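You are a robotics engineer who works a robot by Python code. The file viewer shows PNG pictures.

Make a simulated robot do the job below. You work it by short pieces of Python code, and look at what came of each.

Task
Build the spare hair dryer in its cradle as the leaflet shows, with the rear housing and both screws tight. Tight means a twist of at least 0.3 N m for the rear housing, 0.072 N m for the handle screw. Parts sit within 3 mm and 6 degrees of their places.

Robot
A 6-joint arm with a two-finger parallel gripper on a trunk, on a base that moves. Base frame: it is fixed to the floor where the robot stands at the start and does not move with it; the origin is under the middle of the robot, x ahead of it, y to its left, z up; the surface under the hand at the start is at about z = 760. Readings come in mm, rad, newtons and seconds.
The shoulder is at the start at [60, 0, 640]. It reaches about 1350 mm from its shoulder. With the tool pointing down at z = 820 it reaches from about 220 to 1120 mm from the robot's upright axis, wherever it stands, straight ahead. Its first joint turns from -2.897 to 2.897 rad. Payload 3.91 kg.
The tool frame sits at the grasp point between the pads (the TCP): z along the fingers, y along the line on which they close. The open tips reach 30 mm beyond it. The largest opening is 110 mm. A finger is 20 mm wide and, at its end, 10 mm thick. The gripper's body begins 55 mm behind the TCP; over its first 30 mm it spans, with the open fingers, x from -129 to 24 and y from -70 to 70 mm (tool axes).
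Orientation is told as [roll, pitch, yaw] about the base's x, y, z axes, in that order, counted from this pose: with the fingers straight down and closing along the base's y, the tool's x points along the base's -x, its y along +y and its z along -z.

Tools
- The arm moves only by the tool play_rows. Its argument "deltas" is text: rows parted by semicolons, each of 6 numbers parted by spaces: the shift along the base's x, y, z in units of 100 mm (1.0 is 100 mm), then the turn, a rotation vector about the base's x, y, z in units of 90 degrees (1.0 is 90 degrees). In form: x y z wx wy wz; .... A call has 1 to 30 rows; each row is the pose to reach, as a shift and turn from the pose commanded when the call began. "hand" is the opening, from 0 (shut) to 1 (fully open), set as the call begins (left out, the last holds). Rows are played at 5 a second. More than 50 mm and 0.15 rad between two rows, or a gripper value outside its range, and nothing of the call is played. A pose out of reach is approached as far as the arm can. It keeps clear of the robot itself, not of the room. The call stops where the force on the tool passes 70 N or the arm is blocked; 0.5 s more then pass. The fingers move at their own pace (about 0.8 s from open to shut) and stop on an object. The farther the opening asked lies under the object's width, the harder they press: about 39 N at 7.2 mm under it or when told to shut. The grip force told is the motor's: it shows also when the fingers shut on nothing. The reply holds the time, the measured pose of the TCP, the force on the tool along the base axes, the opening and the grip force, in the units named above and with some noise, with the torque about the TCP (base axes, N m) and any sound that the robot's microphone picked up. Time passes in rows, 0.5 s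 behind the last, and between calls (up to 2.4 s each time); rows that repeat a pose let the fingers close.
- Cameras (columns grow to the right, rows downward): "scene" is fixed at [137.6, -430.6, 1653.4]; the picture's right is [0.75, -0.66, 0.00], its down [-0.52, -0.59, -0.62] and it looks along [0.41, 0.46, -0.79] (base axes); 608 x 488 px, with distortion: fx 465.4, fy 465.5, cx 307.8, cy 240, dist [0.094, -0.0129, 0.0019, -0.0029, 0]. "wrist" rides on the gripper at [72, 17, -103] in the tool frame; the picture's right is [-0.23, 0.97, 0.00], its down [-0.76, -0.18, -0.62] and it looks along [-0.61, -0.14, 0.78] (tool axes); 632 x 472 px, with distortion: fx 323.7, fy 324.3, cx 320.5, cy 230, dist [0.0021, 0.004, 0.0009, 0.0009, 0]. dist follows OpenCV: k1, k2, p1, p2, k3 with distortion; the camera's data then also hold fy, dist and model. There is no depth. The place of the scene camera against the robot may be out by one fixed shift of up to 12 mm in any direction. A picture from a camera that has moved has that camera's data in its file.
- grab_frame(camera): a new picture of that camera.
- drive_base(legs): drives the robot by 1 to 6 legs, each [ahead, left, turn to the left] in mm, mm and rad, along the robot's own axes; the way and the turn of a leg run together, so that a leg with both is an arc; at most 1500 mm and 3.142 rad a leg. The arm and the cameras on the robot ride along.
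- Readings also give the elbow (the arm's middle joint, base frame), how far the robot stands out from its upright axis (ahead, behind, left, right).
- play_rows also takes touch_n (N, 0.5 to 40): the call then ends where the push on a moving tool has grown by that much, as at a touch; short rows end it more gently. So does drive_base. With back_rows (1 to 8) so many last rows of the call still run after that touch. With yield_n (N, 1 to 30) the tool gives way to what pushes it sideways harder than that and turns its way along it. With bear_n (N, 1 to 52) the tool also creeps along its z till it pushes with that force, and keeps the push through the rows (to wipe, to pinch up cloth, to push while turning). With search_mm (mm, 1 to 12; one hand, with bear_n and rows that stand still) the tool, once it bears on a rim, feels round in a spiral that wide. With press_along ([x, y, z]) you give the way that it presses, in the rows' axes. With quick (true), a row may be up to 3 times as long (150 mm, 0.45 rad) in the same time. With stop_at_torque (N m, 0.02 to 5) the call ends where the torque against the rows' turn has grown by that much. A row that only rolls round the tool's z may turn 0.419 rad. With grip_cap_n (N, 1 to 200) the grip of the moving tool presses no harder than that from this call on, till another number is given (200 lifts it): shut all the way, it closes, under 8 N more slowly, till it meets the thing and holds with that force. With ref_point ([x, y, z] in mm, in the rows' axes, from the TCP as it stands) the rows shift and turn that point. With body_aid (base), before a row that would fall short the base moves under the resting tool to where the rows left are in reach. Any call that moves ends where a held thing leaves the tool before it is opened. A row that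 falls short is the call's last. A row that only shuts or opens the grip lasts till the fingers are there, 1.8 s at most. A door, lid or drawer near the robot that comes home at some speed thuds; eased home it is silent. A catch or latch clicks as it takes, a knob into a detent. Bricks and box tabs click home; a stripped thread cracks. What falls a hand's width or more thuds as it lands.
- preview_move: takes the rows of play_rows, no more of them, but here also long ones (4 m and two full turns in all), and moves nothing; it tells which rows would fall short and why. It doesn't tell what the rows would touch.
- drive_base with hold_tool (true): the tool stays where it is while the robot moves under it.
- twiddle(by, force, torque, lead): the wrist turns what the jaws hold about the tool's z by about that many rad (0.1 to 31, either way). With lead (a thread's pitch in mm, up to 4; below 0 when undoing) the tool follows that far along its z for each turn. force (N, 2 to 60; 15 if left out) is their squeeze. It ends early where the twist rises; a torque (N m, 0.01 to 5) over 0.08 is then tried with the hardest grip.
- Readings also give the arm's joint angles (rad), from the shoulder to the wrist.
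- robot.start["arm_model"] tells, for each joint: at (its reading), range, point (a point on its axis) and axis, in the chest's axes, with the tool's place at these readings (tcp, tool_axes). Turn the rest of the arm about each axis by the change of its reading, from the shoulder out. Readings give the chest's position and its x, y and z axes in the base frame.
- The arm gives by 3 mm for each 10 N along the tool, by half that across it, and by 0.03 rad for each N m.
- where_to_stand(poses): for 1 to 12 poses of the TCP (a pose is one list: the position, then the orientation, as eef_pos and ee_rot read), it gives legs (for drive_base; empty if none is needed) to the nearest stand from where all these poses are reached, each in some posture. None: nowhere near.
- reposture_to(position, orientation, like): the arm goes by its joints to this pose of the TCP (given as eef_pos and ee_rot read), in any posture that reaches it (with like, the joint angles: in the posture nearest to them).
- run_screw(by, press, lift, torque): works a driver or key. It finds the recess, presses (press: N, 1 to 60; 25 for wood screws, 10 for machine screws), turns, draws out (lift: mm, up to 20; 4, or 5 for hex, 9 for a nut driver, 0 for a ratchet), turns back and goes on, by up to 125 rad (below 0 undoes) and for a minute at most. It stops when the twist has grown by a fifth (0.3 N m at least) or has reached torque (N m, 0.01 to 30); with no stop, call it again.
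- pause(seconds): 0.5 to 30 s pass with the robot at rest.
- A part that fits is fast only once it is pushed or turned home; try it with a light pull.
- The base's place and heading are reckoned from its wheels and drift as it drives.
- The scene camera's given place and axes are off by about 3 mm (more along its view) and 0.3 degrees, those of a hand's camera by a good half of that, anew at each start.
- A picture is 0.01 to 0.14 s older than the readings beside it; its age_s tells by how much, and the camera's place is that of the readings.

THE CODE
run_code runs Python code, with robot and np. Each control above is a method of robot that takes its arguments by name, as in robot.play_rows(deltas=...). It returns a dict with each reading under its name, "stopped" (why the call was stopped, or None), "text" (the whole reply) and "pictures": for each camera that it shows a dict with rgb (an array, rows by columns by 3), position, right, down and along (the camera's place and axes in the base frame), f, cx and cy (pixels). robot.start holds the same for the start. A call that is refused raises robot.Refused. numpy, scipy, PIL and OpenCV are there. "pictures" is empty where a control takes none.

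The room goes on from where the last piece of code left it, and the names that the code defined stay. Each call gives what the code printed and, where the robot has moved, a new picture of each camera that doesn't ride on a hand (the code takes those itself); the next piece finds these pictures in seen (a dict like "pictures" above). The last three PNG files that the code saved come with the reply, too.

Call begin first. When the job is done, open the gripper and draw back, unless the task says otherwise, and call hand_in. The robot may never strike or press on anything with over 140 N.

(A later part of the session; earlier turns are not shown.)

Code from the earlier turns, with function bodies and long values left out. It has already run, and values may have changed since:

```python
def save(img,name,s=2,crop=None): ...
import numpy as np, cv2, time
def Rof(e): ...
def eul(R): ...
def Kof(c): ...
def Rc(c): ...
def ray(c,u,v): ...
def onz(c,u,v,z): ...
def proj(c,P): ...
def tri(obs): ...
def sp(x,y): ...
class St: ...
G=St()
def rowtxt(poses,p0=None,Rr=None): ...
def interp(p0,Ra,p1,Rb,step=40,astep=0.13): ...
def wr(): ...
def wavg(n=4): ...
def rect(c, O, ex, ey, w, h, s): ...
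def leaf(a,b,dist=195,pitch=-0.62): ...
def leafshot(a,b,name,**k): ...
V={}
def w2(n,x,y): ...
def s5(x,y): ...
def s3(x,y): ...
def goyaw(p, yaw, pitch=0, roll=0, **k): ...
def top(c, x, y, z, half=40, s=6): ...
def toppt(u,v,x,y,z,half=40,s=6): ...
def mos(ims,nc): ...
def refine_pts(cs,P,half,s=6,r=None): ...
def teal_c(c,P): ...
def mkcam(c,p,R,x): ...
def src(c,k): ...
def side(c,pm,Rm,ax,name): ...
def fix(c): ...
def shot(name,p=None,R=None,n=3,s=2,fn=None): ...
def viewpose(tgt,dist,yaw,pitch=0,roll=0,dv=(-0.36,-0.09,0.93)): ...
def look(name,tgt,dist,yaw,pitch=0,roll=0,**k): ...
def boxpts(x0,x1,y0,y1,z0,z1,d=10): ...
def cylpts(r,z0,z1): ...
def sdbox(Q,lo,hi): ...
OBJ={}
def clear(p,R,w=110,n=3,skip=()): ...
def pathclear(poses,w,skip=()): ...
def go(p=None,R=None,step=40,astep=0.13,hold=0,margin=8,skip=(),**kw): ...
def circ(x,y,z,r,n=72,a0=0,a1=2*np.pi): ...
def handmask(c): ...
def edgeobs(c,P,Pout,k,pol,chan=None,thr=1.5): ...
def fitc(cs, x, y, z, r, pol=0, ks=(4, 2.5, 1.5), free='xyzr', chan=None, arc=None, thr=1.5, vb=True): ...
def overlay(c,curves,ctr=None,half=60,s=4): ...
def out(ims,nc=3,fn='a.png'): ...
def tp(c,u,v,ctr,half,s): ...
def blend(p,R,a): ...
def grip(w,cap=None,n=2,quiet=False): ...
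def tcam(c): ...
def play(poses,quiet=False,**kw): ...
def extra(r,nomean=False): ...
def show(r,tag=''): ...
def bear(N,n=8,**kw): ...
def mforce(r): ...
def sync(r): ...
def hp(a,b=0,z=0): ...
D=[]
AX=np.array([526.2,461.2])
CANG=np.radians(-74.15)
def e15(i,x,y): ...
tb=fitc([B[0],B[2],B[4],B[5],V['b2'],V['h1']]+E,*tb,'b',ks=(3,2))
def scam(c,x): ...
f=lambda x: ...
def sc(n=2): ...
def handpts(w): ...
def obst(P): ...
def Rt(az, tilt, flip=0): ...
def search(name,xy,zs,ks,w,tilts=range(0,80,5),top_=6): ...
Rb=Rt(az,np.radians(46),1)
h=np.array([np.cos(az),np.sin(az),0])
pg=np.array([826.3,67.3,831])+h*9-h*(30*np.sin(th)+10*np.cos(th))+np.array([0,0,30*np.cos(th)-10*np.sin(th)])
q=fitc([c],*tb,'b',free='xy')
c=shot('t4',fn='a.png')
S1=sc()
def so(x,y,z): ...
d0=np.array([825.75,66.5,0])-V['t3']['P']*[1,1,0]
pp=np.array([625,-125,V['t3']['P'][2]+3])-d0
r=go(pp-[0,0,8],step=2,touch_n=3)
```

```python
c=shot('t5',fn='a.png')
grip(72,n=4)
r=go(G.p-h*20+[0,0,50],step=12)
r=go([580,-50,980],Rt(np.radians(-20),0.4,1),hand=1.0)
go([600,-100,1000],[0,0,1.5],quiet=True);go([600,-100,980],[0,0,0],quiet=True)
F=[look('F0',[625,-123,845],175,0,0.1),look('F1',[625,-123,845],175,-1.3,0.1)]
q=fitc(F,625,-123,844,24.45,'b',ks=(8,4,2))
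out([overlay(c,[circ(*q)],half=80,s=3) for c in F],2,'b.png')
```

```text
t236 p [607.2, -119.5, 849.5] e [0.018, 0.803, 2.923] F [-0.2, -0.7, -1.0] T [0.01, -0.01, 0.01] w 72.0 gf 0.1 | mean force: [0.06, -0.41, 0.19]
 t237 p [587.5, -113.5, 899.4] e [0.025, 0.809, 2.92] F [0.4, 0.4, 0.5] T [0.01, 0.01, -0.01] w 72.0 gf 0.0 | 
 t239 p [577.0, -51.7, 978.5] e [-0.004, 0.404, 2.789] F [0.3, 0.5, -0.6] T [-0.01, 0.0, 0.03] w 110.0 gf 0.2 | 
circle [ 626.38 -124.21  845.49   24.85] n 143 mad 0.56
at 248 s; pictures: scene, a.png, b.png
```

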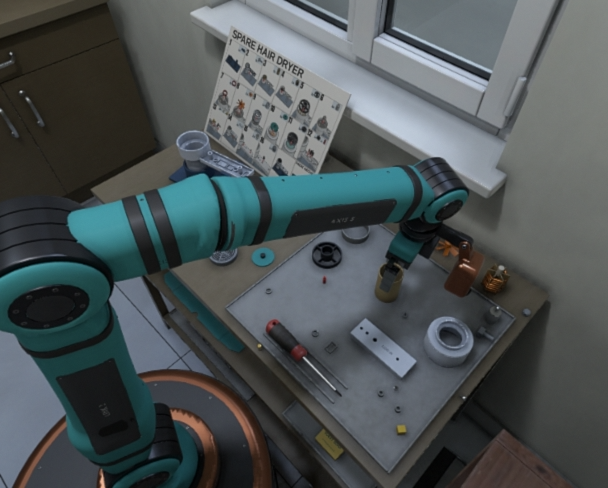

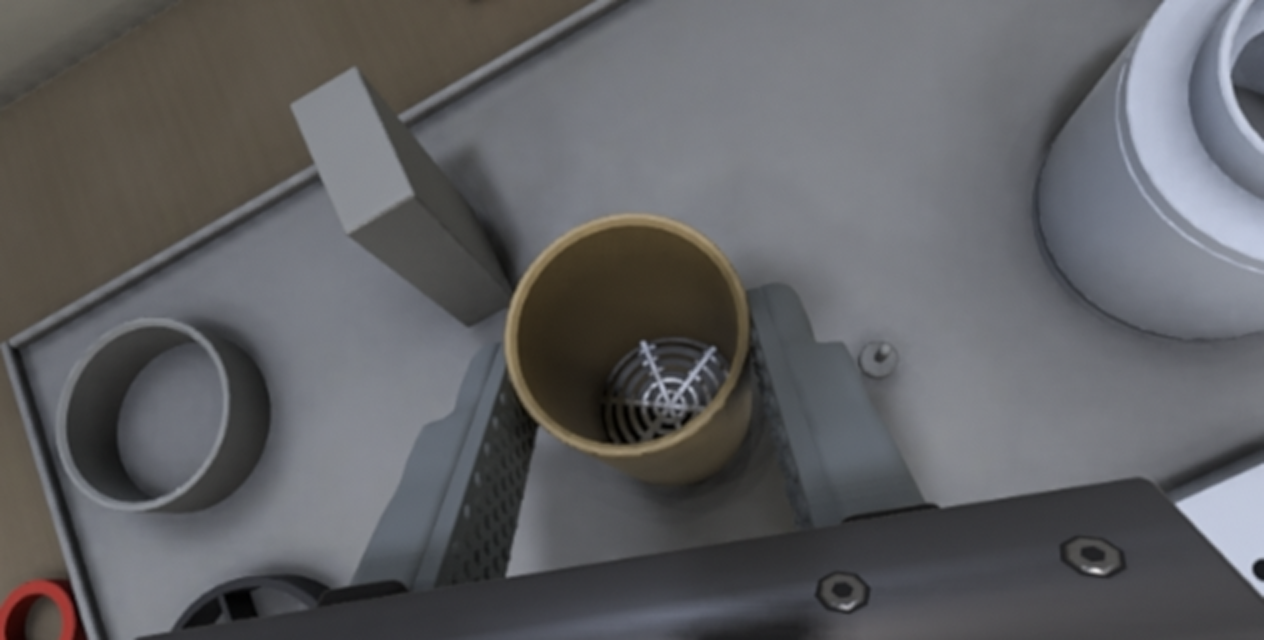

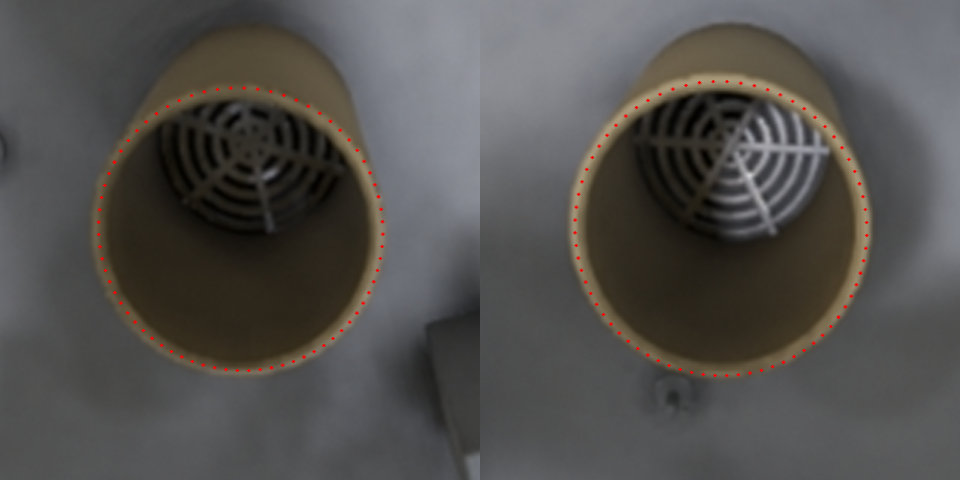

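```python
tb2=q.copy()
cs=D
r1=fitc(cs,*AX,854,26.2,1,ks=(3,2))
r2=fitc(cs,*AX,880.4,39.5,-1,ks=(2,1.5))
r3=fitc(cs,*AX,879,36.5,1,ks=(2,1.5))
r4=fitc([D[0],D[5]],*AX,773,22,1,ks=(5,3),free='zr')
r5=fitc(cs,*AX,850,35,'d',ks=(6,4,3),arc='far')
out([overlay(c,[circ(*r1),circ(*r3),circ(*r4),circ(*r5)],half=95,s=4) for c in (D[0],D[2],D[5],D[3])],2)
```

```text
circle [526.15 460.98 853.89  26.39] n 340 mad 0.37
circle [526.16 460.98 880.42  39.  ] n 297 mad 0.29
circle [526.13 460.88 879.6   35.92] n 277 mad 0.38
circle [526.2  461.2  772.05  20.71] n 119 mad 0.17
circle [525.72 459.58 846.61  37.25] n 136 mad 1.08
at 248 s; pictures: a.png
```

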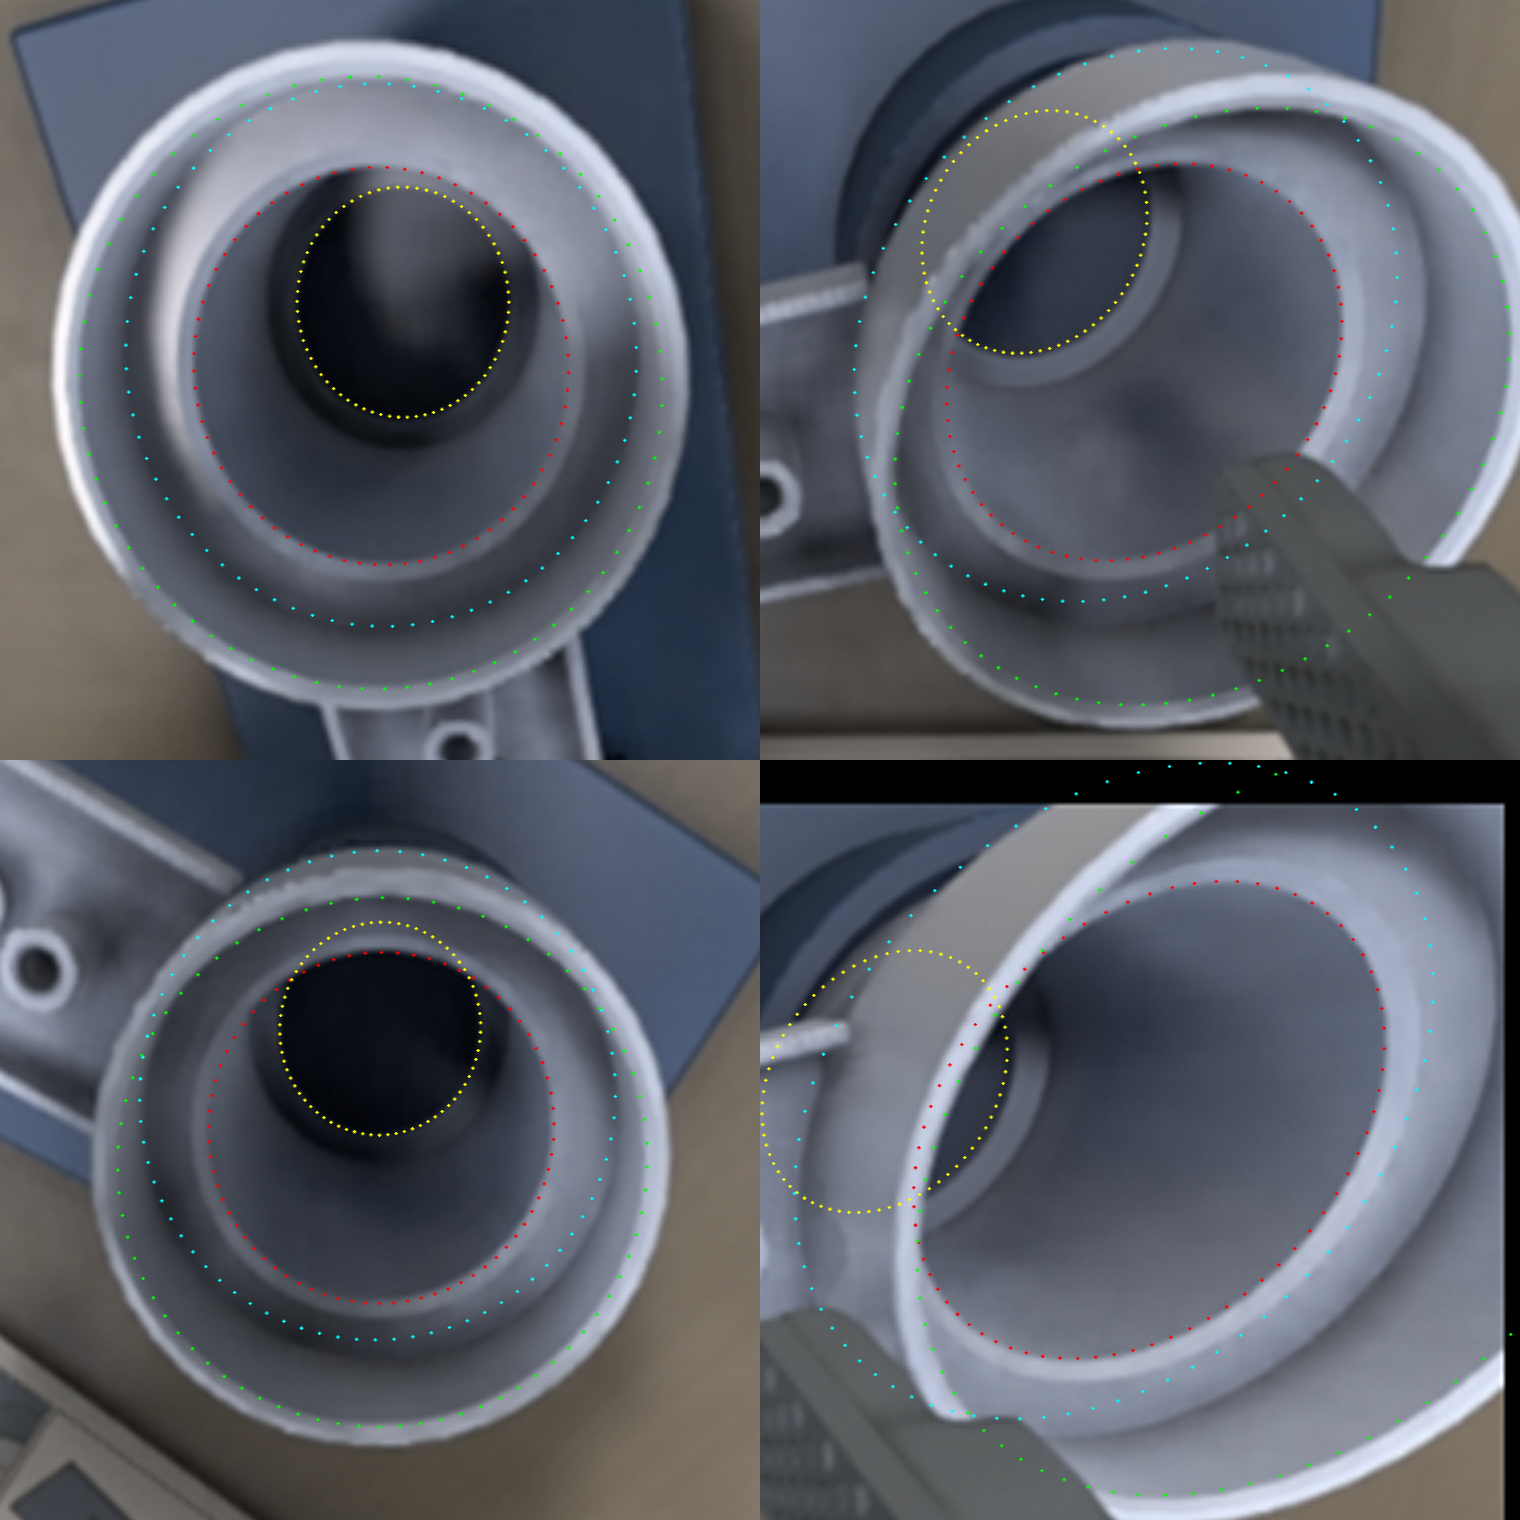

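```python
AX=np.array([526.15,461.0])
go([tb2[0],tb2[1],915],[0,0,CANG],hand=12/110,hold=3,quiet=True)
c=shot('F2');q=fitc([c],*tb2,'b',free='xy');print(c['R'].T@(q[:3]-c['P']))
r=go([tb2[0],tb2[1],856],step=5,touch_n=4)
for w in (18,22,26,30):
    r=grip(w,15,n=3)
    if r['gripper_force']>8: break
c=shot('F3',fn='a.png')
```

```text
circle [ 626.8  -124.19  845.49   24.85] n 60 mad 0.28
[ 0.19 -0.45 70.27]
 t252 p [626.0, -123.8, 876.4] e [-0.002, -0.001, -1.291] F [-0.4, 0.6, 1.2] T [0.03, -0.02, 0.0] w 26.0 gf 0.0 | stopped in row 10: TOUCH
 t254 p [626.4, -124.1, 876.1] e [-0.004, 0.001, -1.292] F [0.3, 0.5, -0.1] T [-0.01, -0.01, 0.02] w 17.9 gf 0.0 | mean force: [-0.03, -0.01, 0.02]
 t254 p [626.4, -123.6, 876.8] e [0.0, -0.005, -1.291] F [0.6, -0.2, -0.2] T [-0.03, -0.02, 0.01] w 22.0 gf 0.0 | mean force: [-0.08, 0.1, -0.01]
 t255 p [626.1, -123.8, 876.4] e [-0.001, -0.003, -1.291] F [0.2, 0.0, 0.2] T [0.0, 0.03, 0.0] w 26.1 gf 0.0 | mean force: [0.33, 0.16, -0.18]
 t256 p [626.2, -123.5, 876.4] e [-0.001, -0.003, -1.291] F [0.0, -0.9, -0.2] T [0.02, -0.03, -0.01] w 30.2 gf 0.0 | mean force: [-0.42, -0.19, 0.33]
at 256 s; pictures: scene, a.png
```

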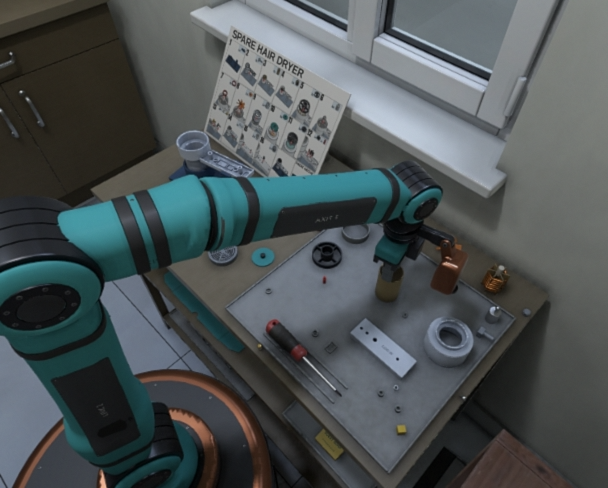

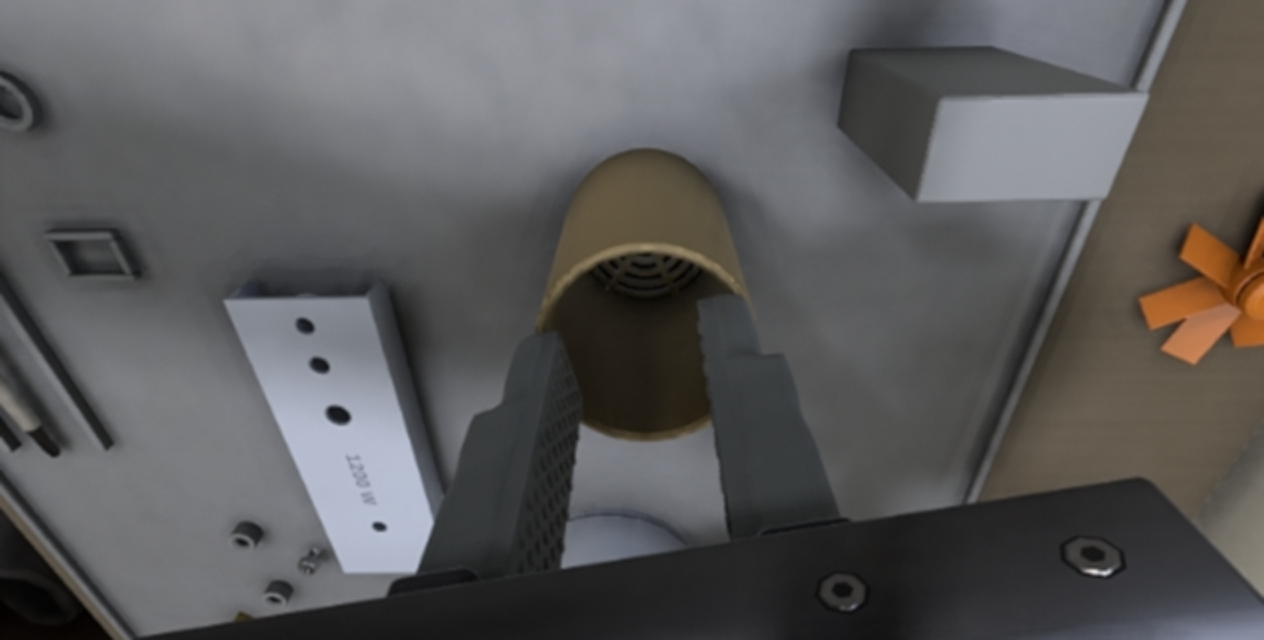

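```python
def setw(w,cap=None,quiet=True):
    for i in range(5):
        r=grip(w,cap,n=2,quiet=True)
        if abs(r['grip_width']-w)<1.0 or r['gripper_force']>2: break
    if not quiet: show(r)
    return r
go(G.p+[0,0,5],quiet=True);setw(10,quiet=False)
r=go([tb2[0],tb2[1],856],step=5,touch_n=4)
if not r['stopped']:
  for w in (18,22,26,30):
    r=grip(w,15,n=3)
    if r['gripper_force']>8: break
c=shot('F3',fn='a.png')
```

```text
t258 p [624.3, -125.7, 880.6] e [-0.003, 0.0, -1.291] F [-0.9, 0.1, -0.7] T [0.01, 0.01, -0.01] w 10.1 gf 0.2 | mean force: [-0.07, -0.08, 0.24]
 t260 p [625.6, -123.8, 856.5] e [-0.003, 0.0, -1.291] F [0.1, 0.1, -0.8] T [-0.02, 0.03, 0.03] w 10.1 gf 0.0 | 
 t261 p [625.8, -123.5, 856.2] e [-0.005, 0.0, -1.291] F [0.7, 0.4, -0.4] T [0.0, -0.01, -0.02] w 18.1 gf 0.0 | mean force: [0.02, -0.4, 0.12]
 t261 p [625.5, -123.6, 856.8] e [-0.005, 0.001, -1.291] F [-0.4, -0.4, 0.1] T [-0.01, 0.0, 0.01] w 22.4 gf 0.0 | mean force: [-0.21, 0.18, 0.06]
 t262 p [627.1, -124.8, 855.3] e [-0.008, 0.001, -1.293] F [-1.1, 0.0, 0.6] T [0.0, -0.01, 0.0] w 23.4 gf 0.1 | mean force: [-0.1, -0.35, -0.05]
 t268 p [624.8, -125.0, 855.3] e [-0.002, -0.006, -1.292] F [-0.1, 0.7, 0.7] T [0.01, 0.0, -0.01] w 24.5 gf 0.1 | mean force: [-0.07, -0.13, 0.55]
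at 268 s; pictures: scene, a.png
```

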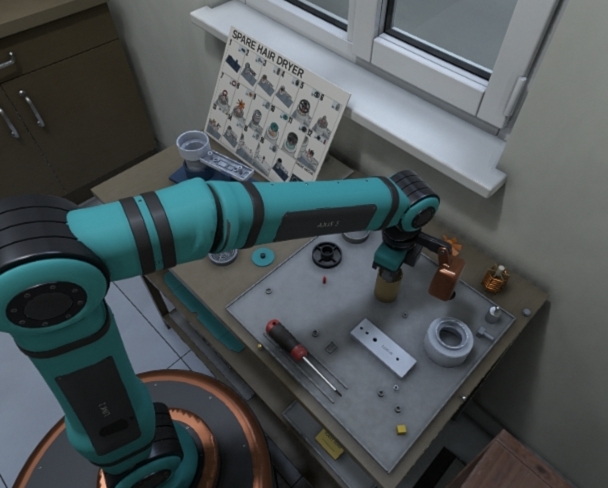

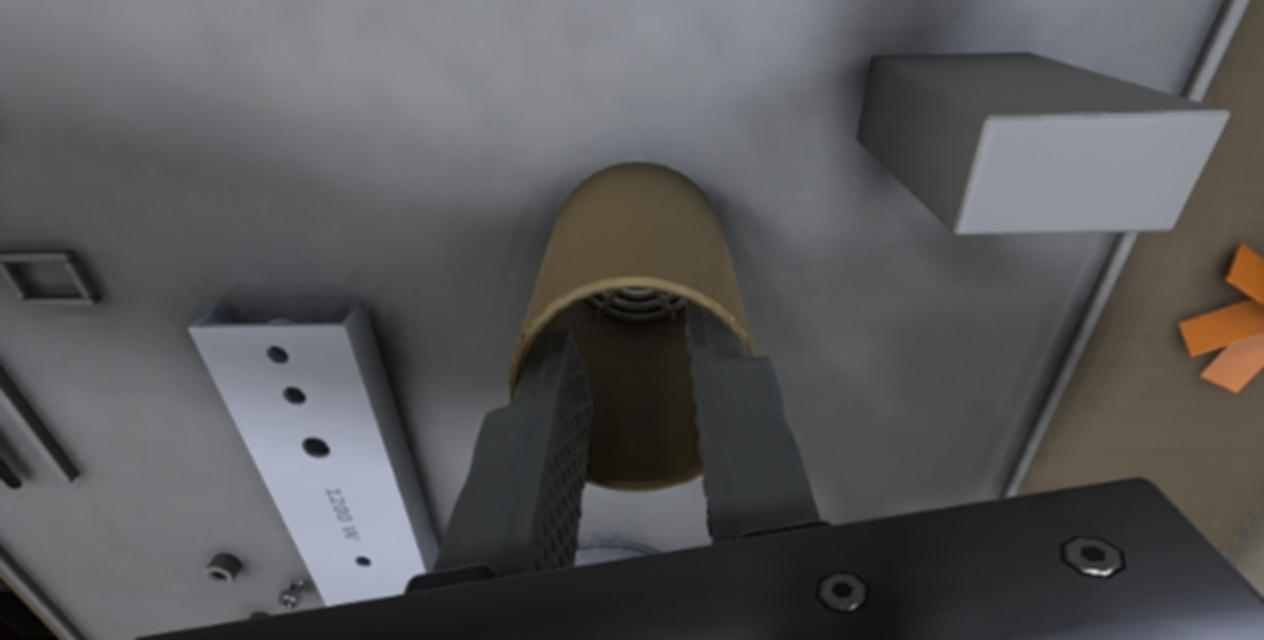

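```python
def inhand(c,z,r,pol='b',**k):
    return fitc([tcam(c)],0,0,z,r,pol,free=k.pop('free','xyz'),**k)
inhand(V['F3'],-10,24.7)
r=go(G.p+[0,0,20],step=7,hold=2)
c=shot('F4',fn='a.png');q=inhand(c,-10,24.7)
t=tcam(c);qb=fitc([t],0,0,-90.5,25.8,0,free='xy',arc='near',ks=(3,2),chan=[1,0,-1])
out([overlay(t,[circ(*q),circ(*qb)],half=90,s=4)],1,'b.png')
```

```text
circle [-2.03  0.34 -6.53 24.7 ] n 23 mad 0.03
 t269 p [627.3, -124.3, 875.1] e [-0.003, -0.006, -1.293] F [-0.4, -0.3, -0.2] T [0.01, -0.02, -0.02] w 24.5 gf 0.0 | mean force: [-0.18, -0.18, -0.43]
circle [-2.04  0.37 -6.53 24.7 ] n 23 mad 0.03
circle [ -0.48   0.04 -90.5   25.8 ] n 34 mad 0.24
at 269 s; pictures: scene, a.png, b.png
```

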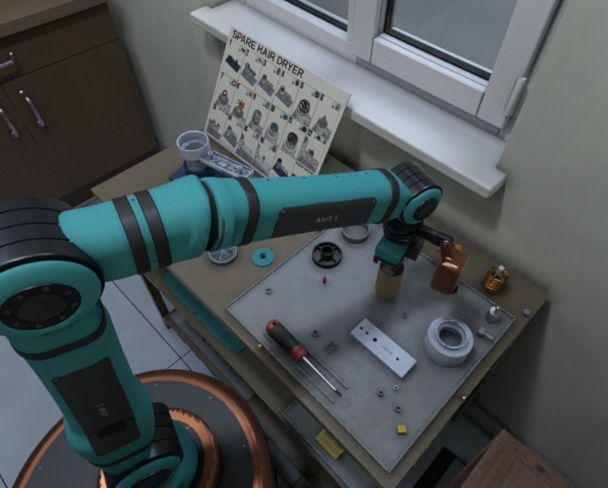

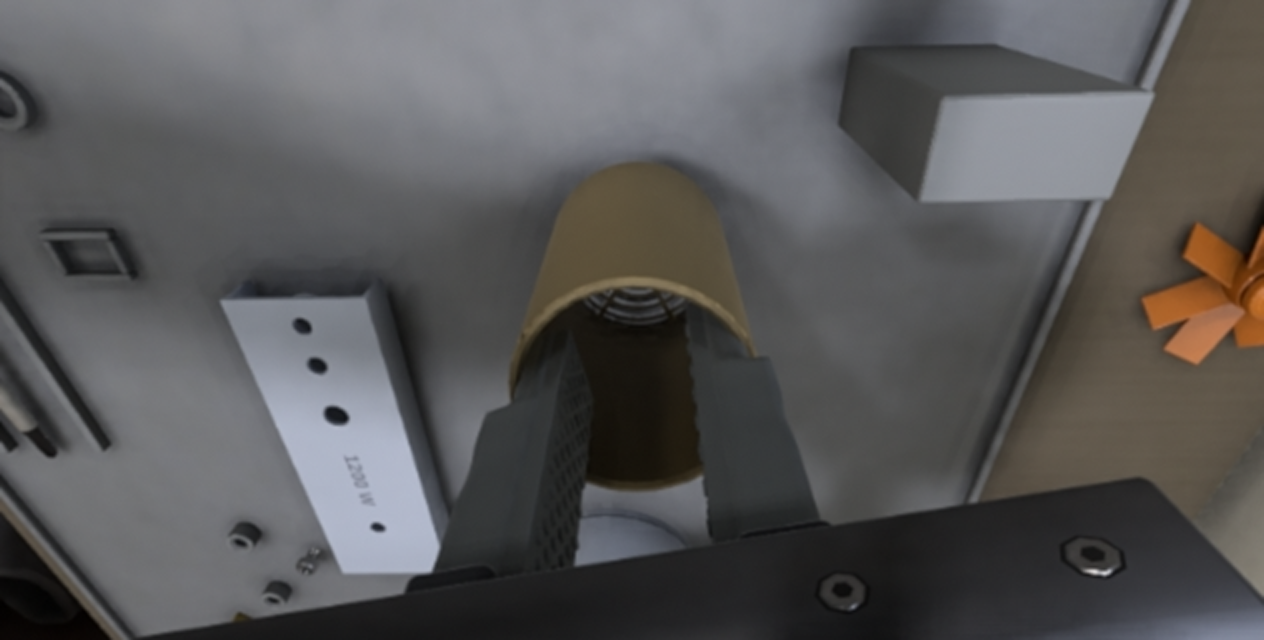

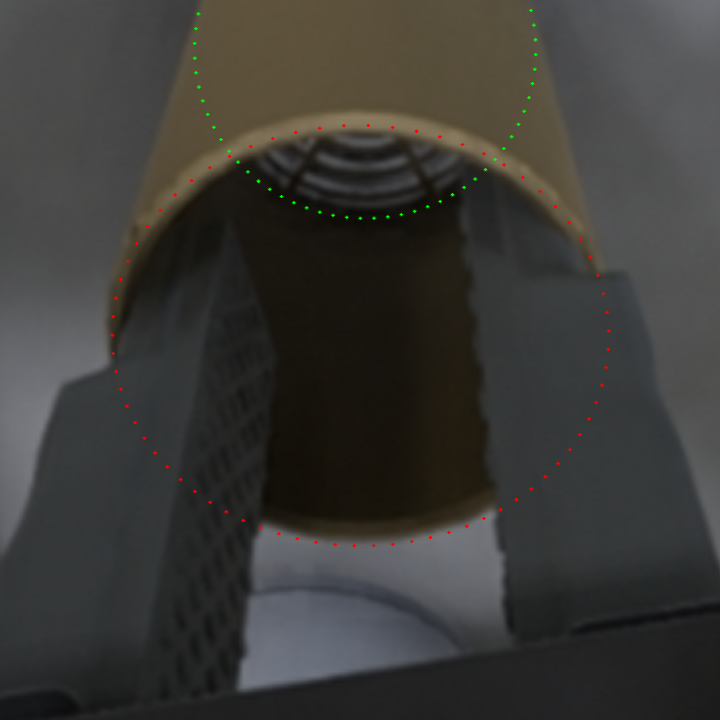

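```python
go(G.p+[0,0,125],quiet=True);go([560,150,1005],quiet=True);go([*AX,1005],quiet=True)
c=shot('G0',[*AX,962],[0,0,CANG],fn='a.png')
q=fitc([c],*AX,880.4,38.2,'b',free='xy');print('rim in tool',c['R'].T@(q[:3]-c['P']),c['P'],eul(c['R'])*1000)
r=go([*AX,925],[0,0,CANG],step=3,touch_n=5)
if not r['stopped']: r=go([*AX,856],[0,0,CANG],step=4,touch_n=6)
c=shot('G1',fn='b.png')
```

```text
circle [526.28 459.66 880.4   38.2 ] n 47 mad 0.17
rim in tool [-1.28 -0.73 81.47] [526.78 460.93 961.87] [   -1.26     2.36 -1292.57]
 t279 p [526.6, 461.5, 925.2] e [-0.002, 0.001, -1.293] F [-0.3, -0.5, 0.1] T [-0.03, -0.01, 0.02] w 25.1 gf 0.0 | 
Traceback (most recent call last):
  File "code46", line 6, in <module>
    if not r['stopped']: r=go([*AX,856],[0,0,CANG],step=4,touch_n=6)
                           ~~^^^^^^^^^^^^^^^^^^^^^^^^^^^^^^^^^^^^^^^
  File "code20", line 39, in go
    if m[0]<margin: raise RuntimeError('too close %s'%(m,))
                    ^^^^^^^^^^^^^^^^^^^^^^^^^^^^^^^^^^^^^^^
RuntimeError: too close (-27.8, 'fing', 'dryer')
at 279 s; pictures: scene, a.png
```

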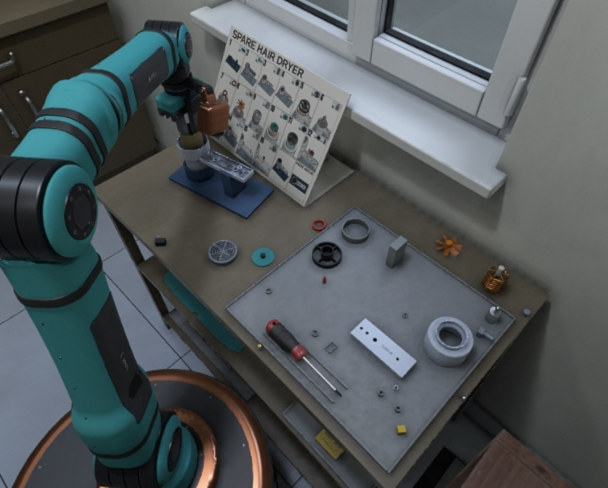

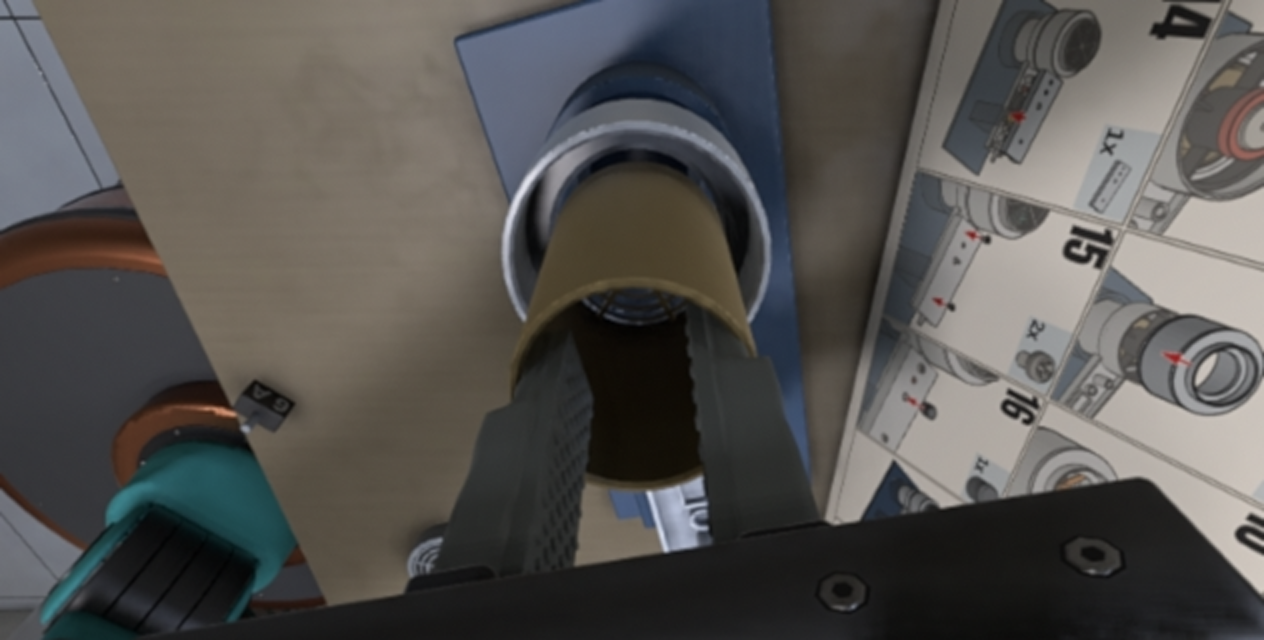

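```python
DS=(('fing','dryer'),('fing','hand1'),('fing','hand2'))
r=go([*AX,856],[0,0,CANG],step=4,touch_n=6,skip=DS)
c=shot('G1',fn='b.png')
```

```text
t283 p [528.0, 460.2, 865.1] e [-0.002, 0.001, -1.293] F [0.1, 0.4, 1.4] T [-0.05, 0.04, 0.0] w 25.1 gf 0.1 | stopped in row 18: TOUCH
at 283 s; pictures: scene, b.png
```

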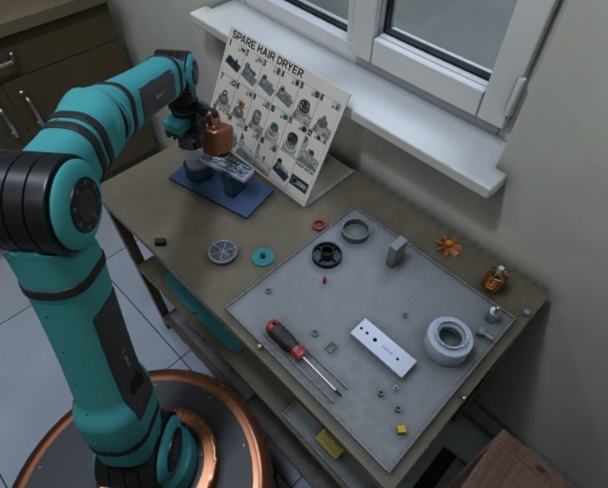

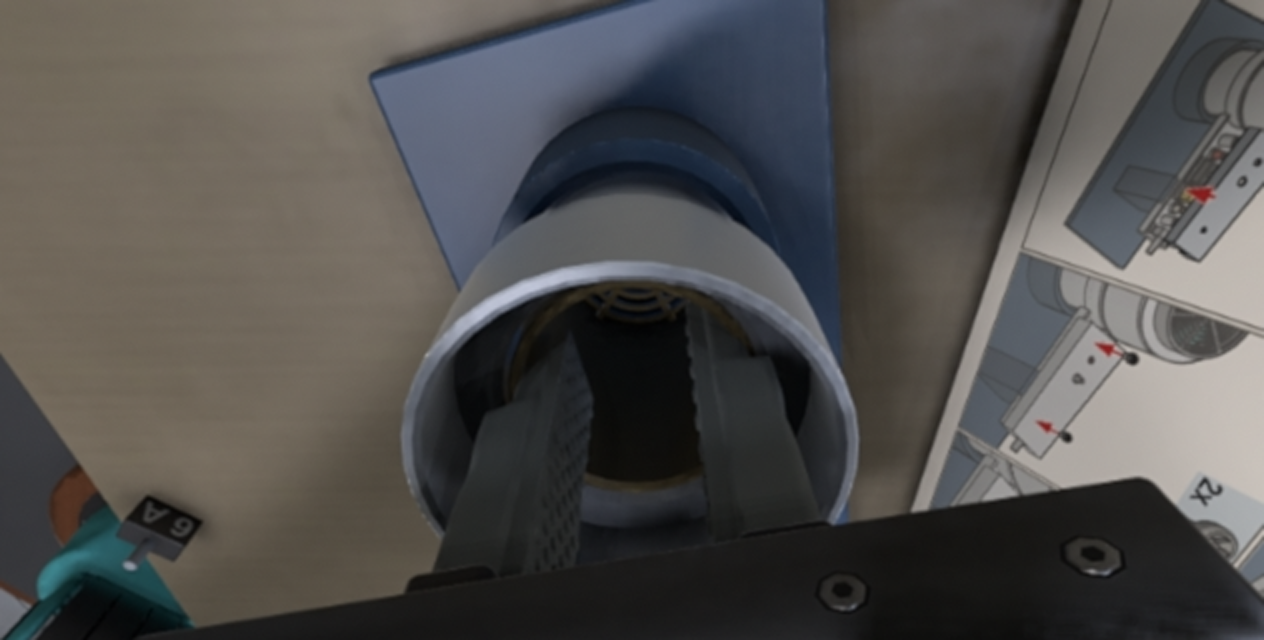

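```python
r=bear(10,6)
go(G.p+[0,0,3],skip=DS,quiet=True)
setw(12,quiet=False)
r=go(G.p+[0,0,30],step=8,skip=DS,touch_n=5)
r=go([*AX,950],step=20,skip=DS,hand=1.0*0+12/110,quiet=True);setw(100,200)
def axviews(tag,z=872,d=185):
    return [look(tag+'0',hp(5,0,z),d,CANG,0.2),look(tag+'1',hp(0,0,z),d,-0.3,0.05),look(tag+'2',hp(0,0,z),d,0.9,0.15)]
H=axviews('H',878)
q=fitc(H,*AX,854,24.7,'b',ks=(3,2),chan=[1,0,-1],thr=0.5);q2=fitc(H,*AX,880.4,38.2,'b')
out([overlay(c,[circ(*q)],half=90,s=3) for c in H],3)
```

```text
t285 p [527.8, 459.9, 865.1] e [-0.002, 0.001, -1.293] F [-1.0, 1.4, 11.7] T [-0.13, 0.07, -0.02] w 25.1 gf 0.0 | mean force: [-0.48, 1.42, 7.91]
 t287 p [527.2, 458.5, 864.7] e [0.004, 0.004, -1.292] F [0.3, -0.2, 0.4] T [-0.01, 0.01, 0.01] w 12.0 gf 0.0 | mean force: [0.3, 0.04, -0.11]
 t289 p [528.4, 458.3, 896.1] e [0.004, 0.004, -1.294] F [-0.6, -0.3, 0.4] T [0.01, -0.03, -0.04] w 12.0 gf 0.1 | 
circle [526.53 460.44 855.02  24.46] n 216 mad 0.55
circle [526.76 461.09 880.58  38.28] n 210 mad 0.45
at 297 s; pictures: scene, a.png
```

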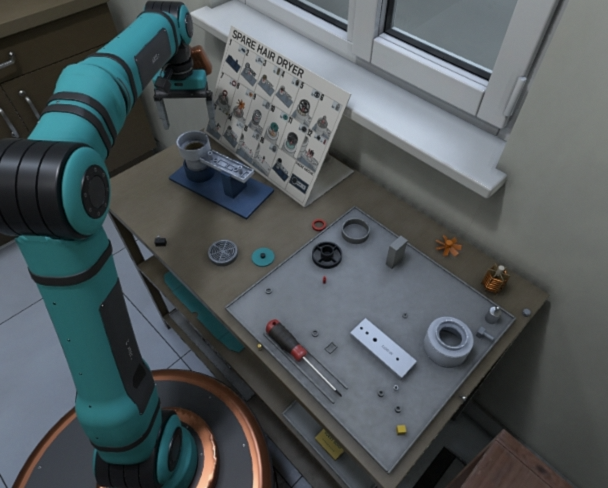

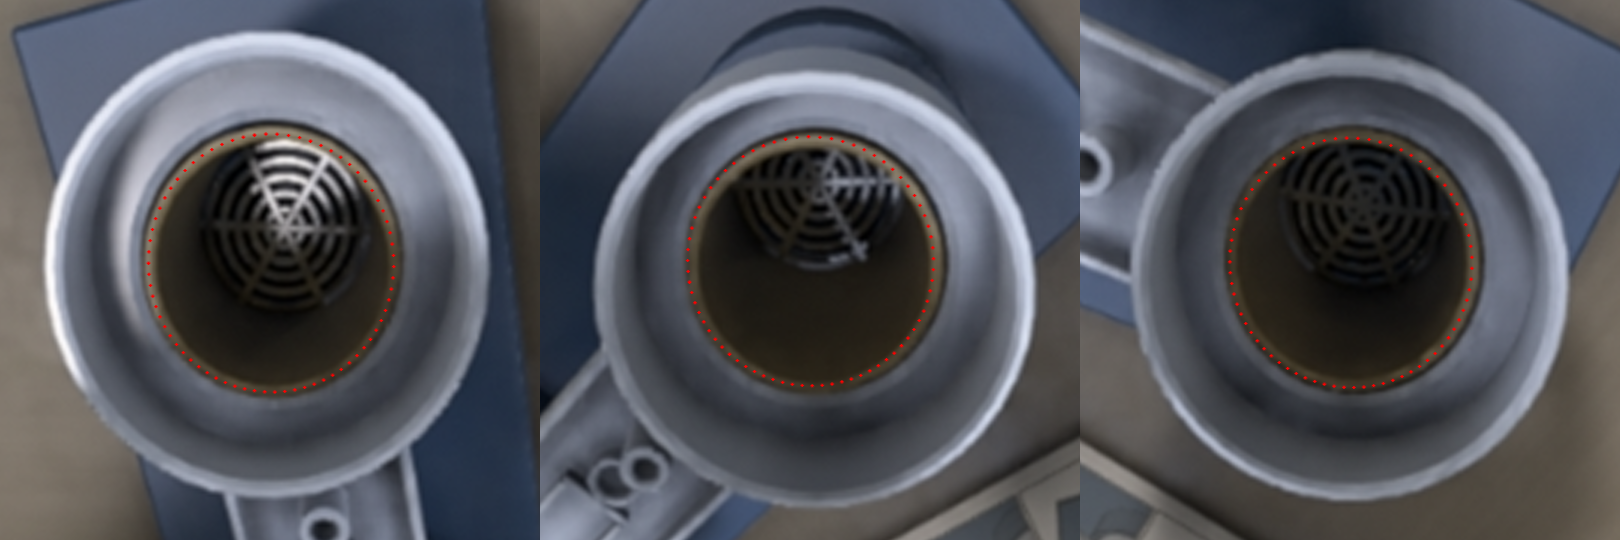

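```python
AX=np.array([526.3,461.0])
res=[]
for yaw in range(-130,-40,5):
  for t in (0,10,20,30):
    R=Rt(np.radians(yaw),np.radians(-t),0);p=np.array([817.4,-262.7,825])-R[:,2]*25
    cl=clear(p,R,24,3,skip=(('fing','heater'),));res.append((cl[0][0],yaw,t,cl))
res.sort(key=lambda x:-x[0])
for r in res[:6]+[r for r in res if r[2]==0][:4]: print(r)
go(G.p+[0,0,40],quiet=True);go([600,50,1020],[0,0,0],quiet=True);go([680,-260,980],[0,0,0],quiet=True)
for a in ((0,-0.35,215),(-0.6,-0.2,200),(-1.1,0,190),(0.3,-0.4,215)):
    p,R=viewpose([817.4,-262.7,825],a[2],a[0],a[1]);print(a,p,clear(p,R,100))
```

```text
(41.1, -120, 30, [(41.1, 'orange', 'motor'), (41.4, 'cam', 'wall'), (42.8, 'body', 'wall')])
(38.9, -115, 30, [(38.9, 'body', 'wall'), (41.5, 'cam', 'wall'), (45.4, 'orange', 'motor')])
(37.1, -125, 30, [(37.1, 'orange', 'motor'), (41.6, 'cam', 'wall'), (47.0, 'body', 'wall')])
(35.4, -110, 30, [(35.4, 'body', 'wall'), (41.9, 'cam', 'wall'), (47.7, 'fing', 'motor')])
(33.4, -130, 30, [(33.4, 'orange', 'motor'), (34.4, 'orange', 'rear'), (42.2, 'cam', 'wall')])
(32.2, -105, 30, [(32.2, 'body', 'wall'), (42.6, 'cam', 'wall'), (46.7, 'fing', 'motor')])
(17.7, -70, 0, [(17.7, 'cam', 'sill'), (18.6, 'body', 'wall'), (20.9, 'j5', 'wall')])
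(12.0, -65, 0, [(12.0, 'orange', 'wall'), (18.0, 'body', 'wall'), (20.9, 'j5', 'wall')])
(10.3, -75, 0, [(10.3, 'cam', 'sill'), (19.7, 'body', 'wall'), (21.3, 'j5', 'wall')])
(6.4, -115, 0, [(6.4, 'cam', 'wall'), (8.6, 'cam', 'sill'), (18.1, 'body', 'wall')])
!! off by [ 0.9 -5.   2.2] 0.004897344994995053
 t301 p [600.9, 45.0, 1022.2] e [-0.004, -0.002, 0.002] F [-0.4, 0.9, -0.1] T [0.04, 0.04, 0.02] w 99.6 gf 0.1 | 
(0, -0.35, 215) [ 779.27 -260.38  914.01] [(11.4, 'orange', 'wall'), (60.7, 'fing', 'heater'), (64.1, 'body', 'sill')]
(-0.6, -0.2, 200) [ 804.46 -252.66  906.13] [(-6.4, 'orange', 'wall'), (25.0, 'fing', 'sill'), (26.6, 'brk', 'wall')]
(-1.1, 0, 190) [ 819.14 -265.95  898.47] [(6.5, 'orange', 'wall'), (16.4, 'body', 'wall'), (17.2, 'fing', 'wall')]
(0.3, -0.4, 215) [ 776.08 -273.05  911.99] [(16.6, 'orange', 'wall'), (60.2, 'fing', 'heater'), (74.6, 'orange', 'sill')]
at 304 s; pictures: scene
```

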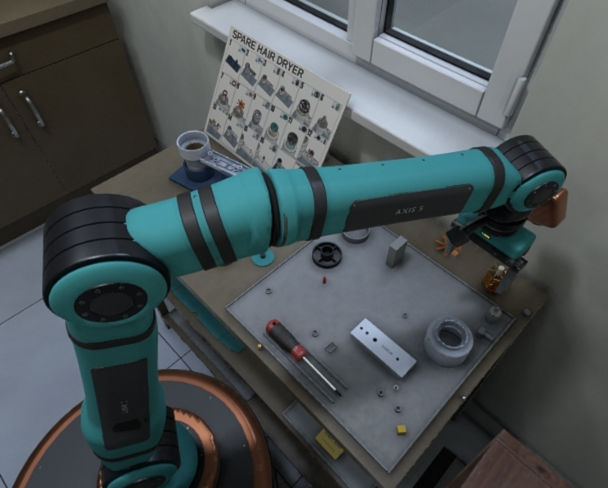

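```python
print('room corner',onz(*w2('a5',410,365),0),onz(*w2('a4',312,185),0))
YH=np.radians(-71)
J=[shot('J0',[735,-262,905],[0,-0.35,0])]
go([720,-262,930],[0,0,-0.6],quiet=True);go([740,-262,920],[0,0,YH],quiet=True,hand=60/110)
J.append(shot('J1',[770,-250,890],[0,0,YH]))
J.append(shot('J2',[800,-280,890],[0,0,YH]))
J.append(shot('J3',[812,-262,885],[0,0,YH]))
ht=fitc(J,817.4,-262.7,832.4,5,-1,ks=(3,2),chan=[0,0,1])
out([overlay(c,[circ(*ht,24)],half=70,s=4) for c in J],2)
out([top(c,*ht[:2],818,32,8) for c in J],2,'b.png');show(G.last)
```

```text
room corner [ 976.31 -806.16    0.  ] [ 978.12 -809.93    0.  ]
circle [ 816.97 -263.27  832.89    6.03] n 212 mad 0.24
 t311 p [812.1, -259.5, 885.1] e [0.002, -0.002, -1.236] F [0.5, -0.8, 0.1] T [-0.01, 0.01, -0.06] w 59.4 gf 0.1 | mean force: [0.36, 0.88, 0.22]
at 311 s; pictures: scene, a.png, b.png
```

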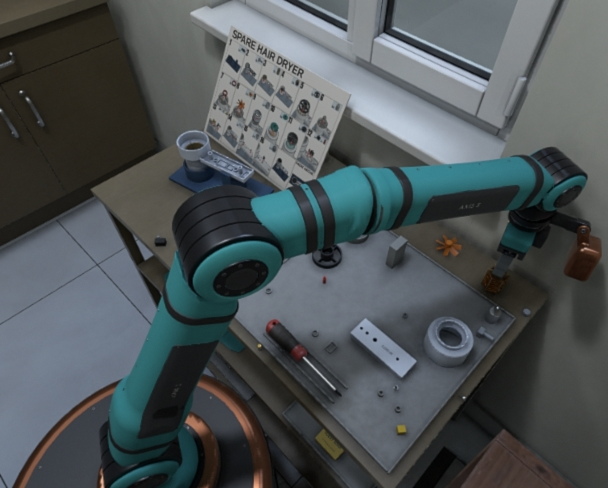

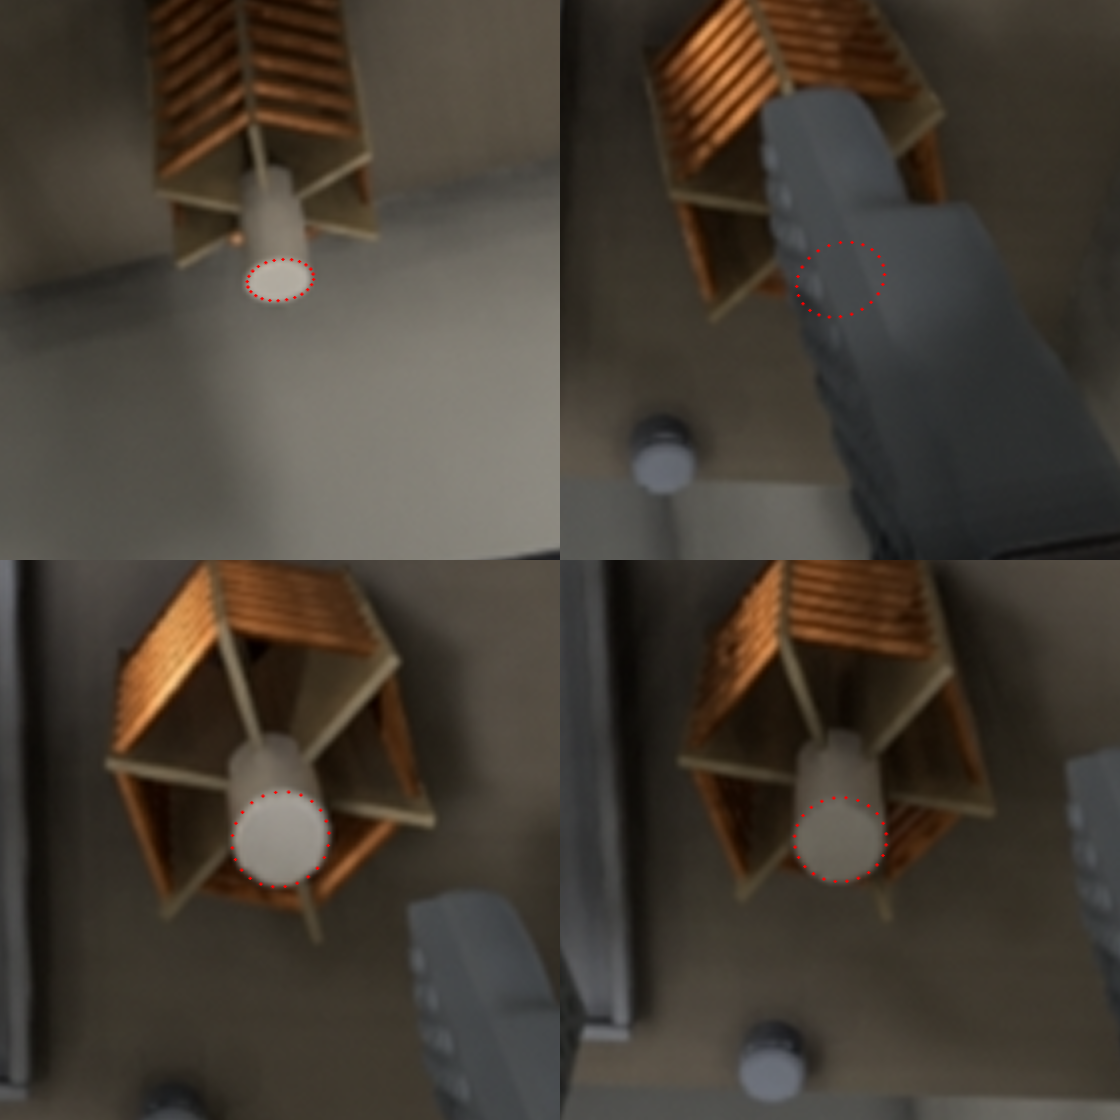

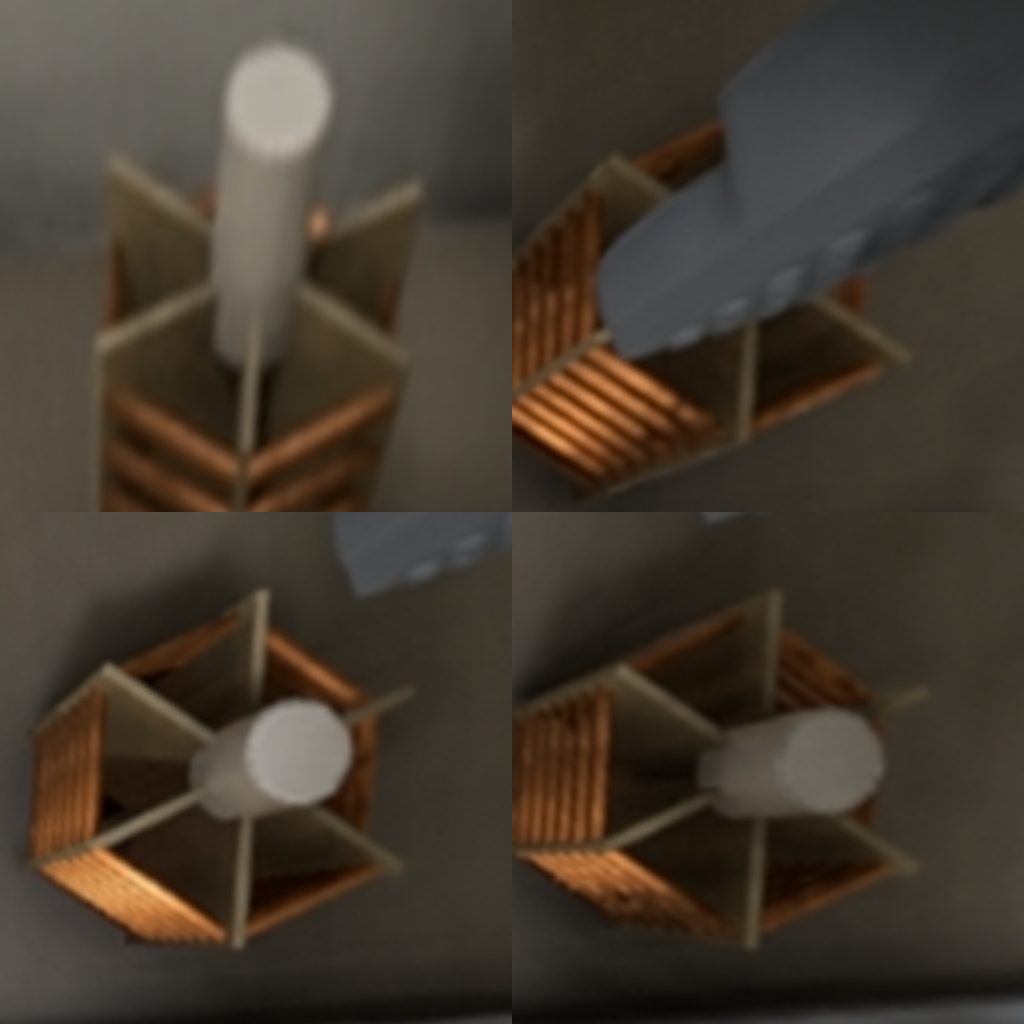

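```python
del OBJ['heater']
setw(28)
go([ht[0],ht[1],872],[0,0,YH],quiet=True)
r=go([ht[0],ht[1],850.5],[0,0,YH],step=4,touch_n=4)
c=shot('J4');q=fitc([c],*ht,-1,free='xy',ks=(3,2),chan=[0,0,1]);print(c['R'].T@(q[:3]-c['P']))
out([overlay(c,[circ(*q,24)],half=70,s=4)],1)
```

```text
t314 p [815.2, -262.4, 851.6] e [0.001, 0.002, -1.246] F [-0.4, -0.3, 0.4] T [-0.05, -0.05, 0.01] w 28.5 gf 0.0 | 
circle [ 817.01 -264.16  832.89    6.03] n 71 mad 0.40
[-2.87  1.14 18.51]
at 314 s; pictures: scene, a.png
```

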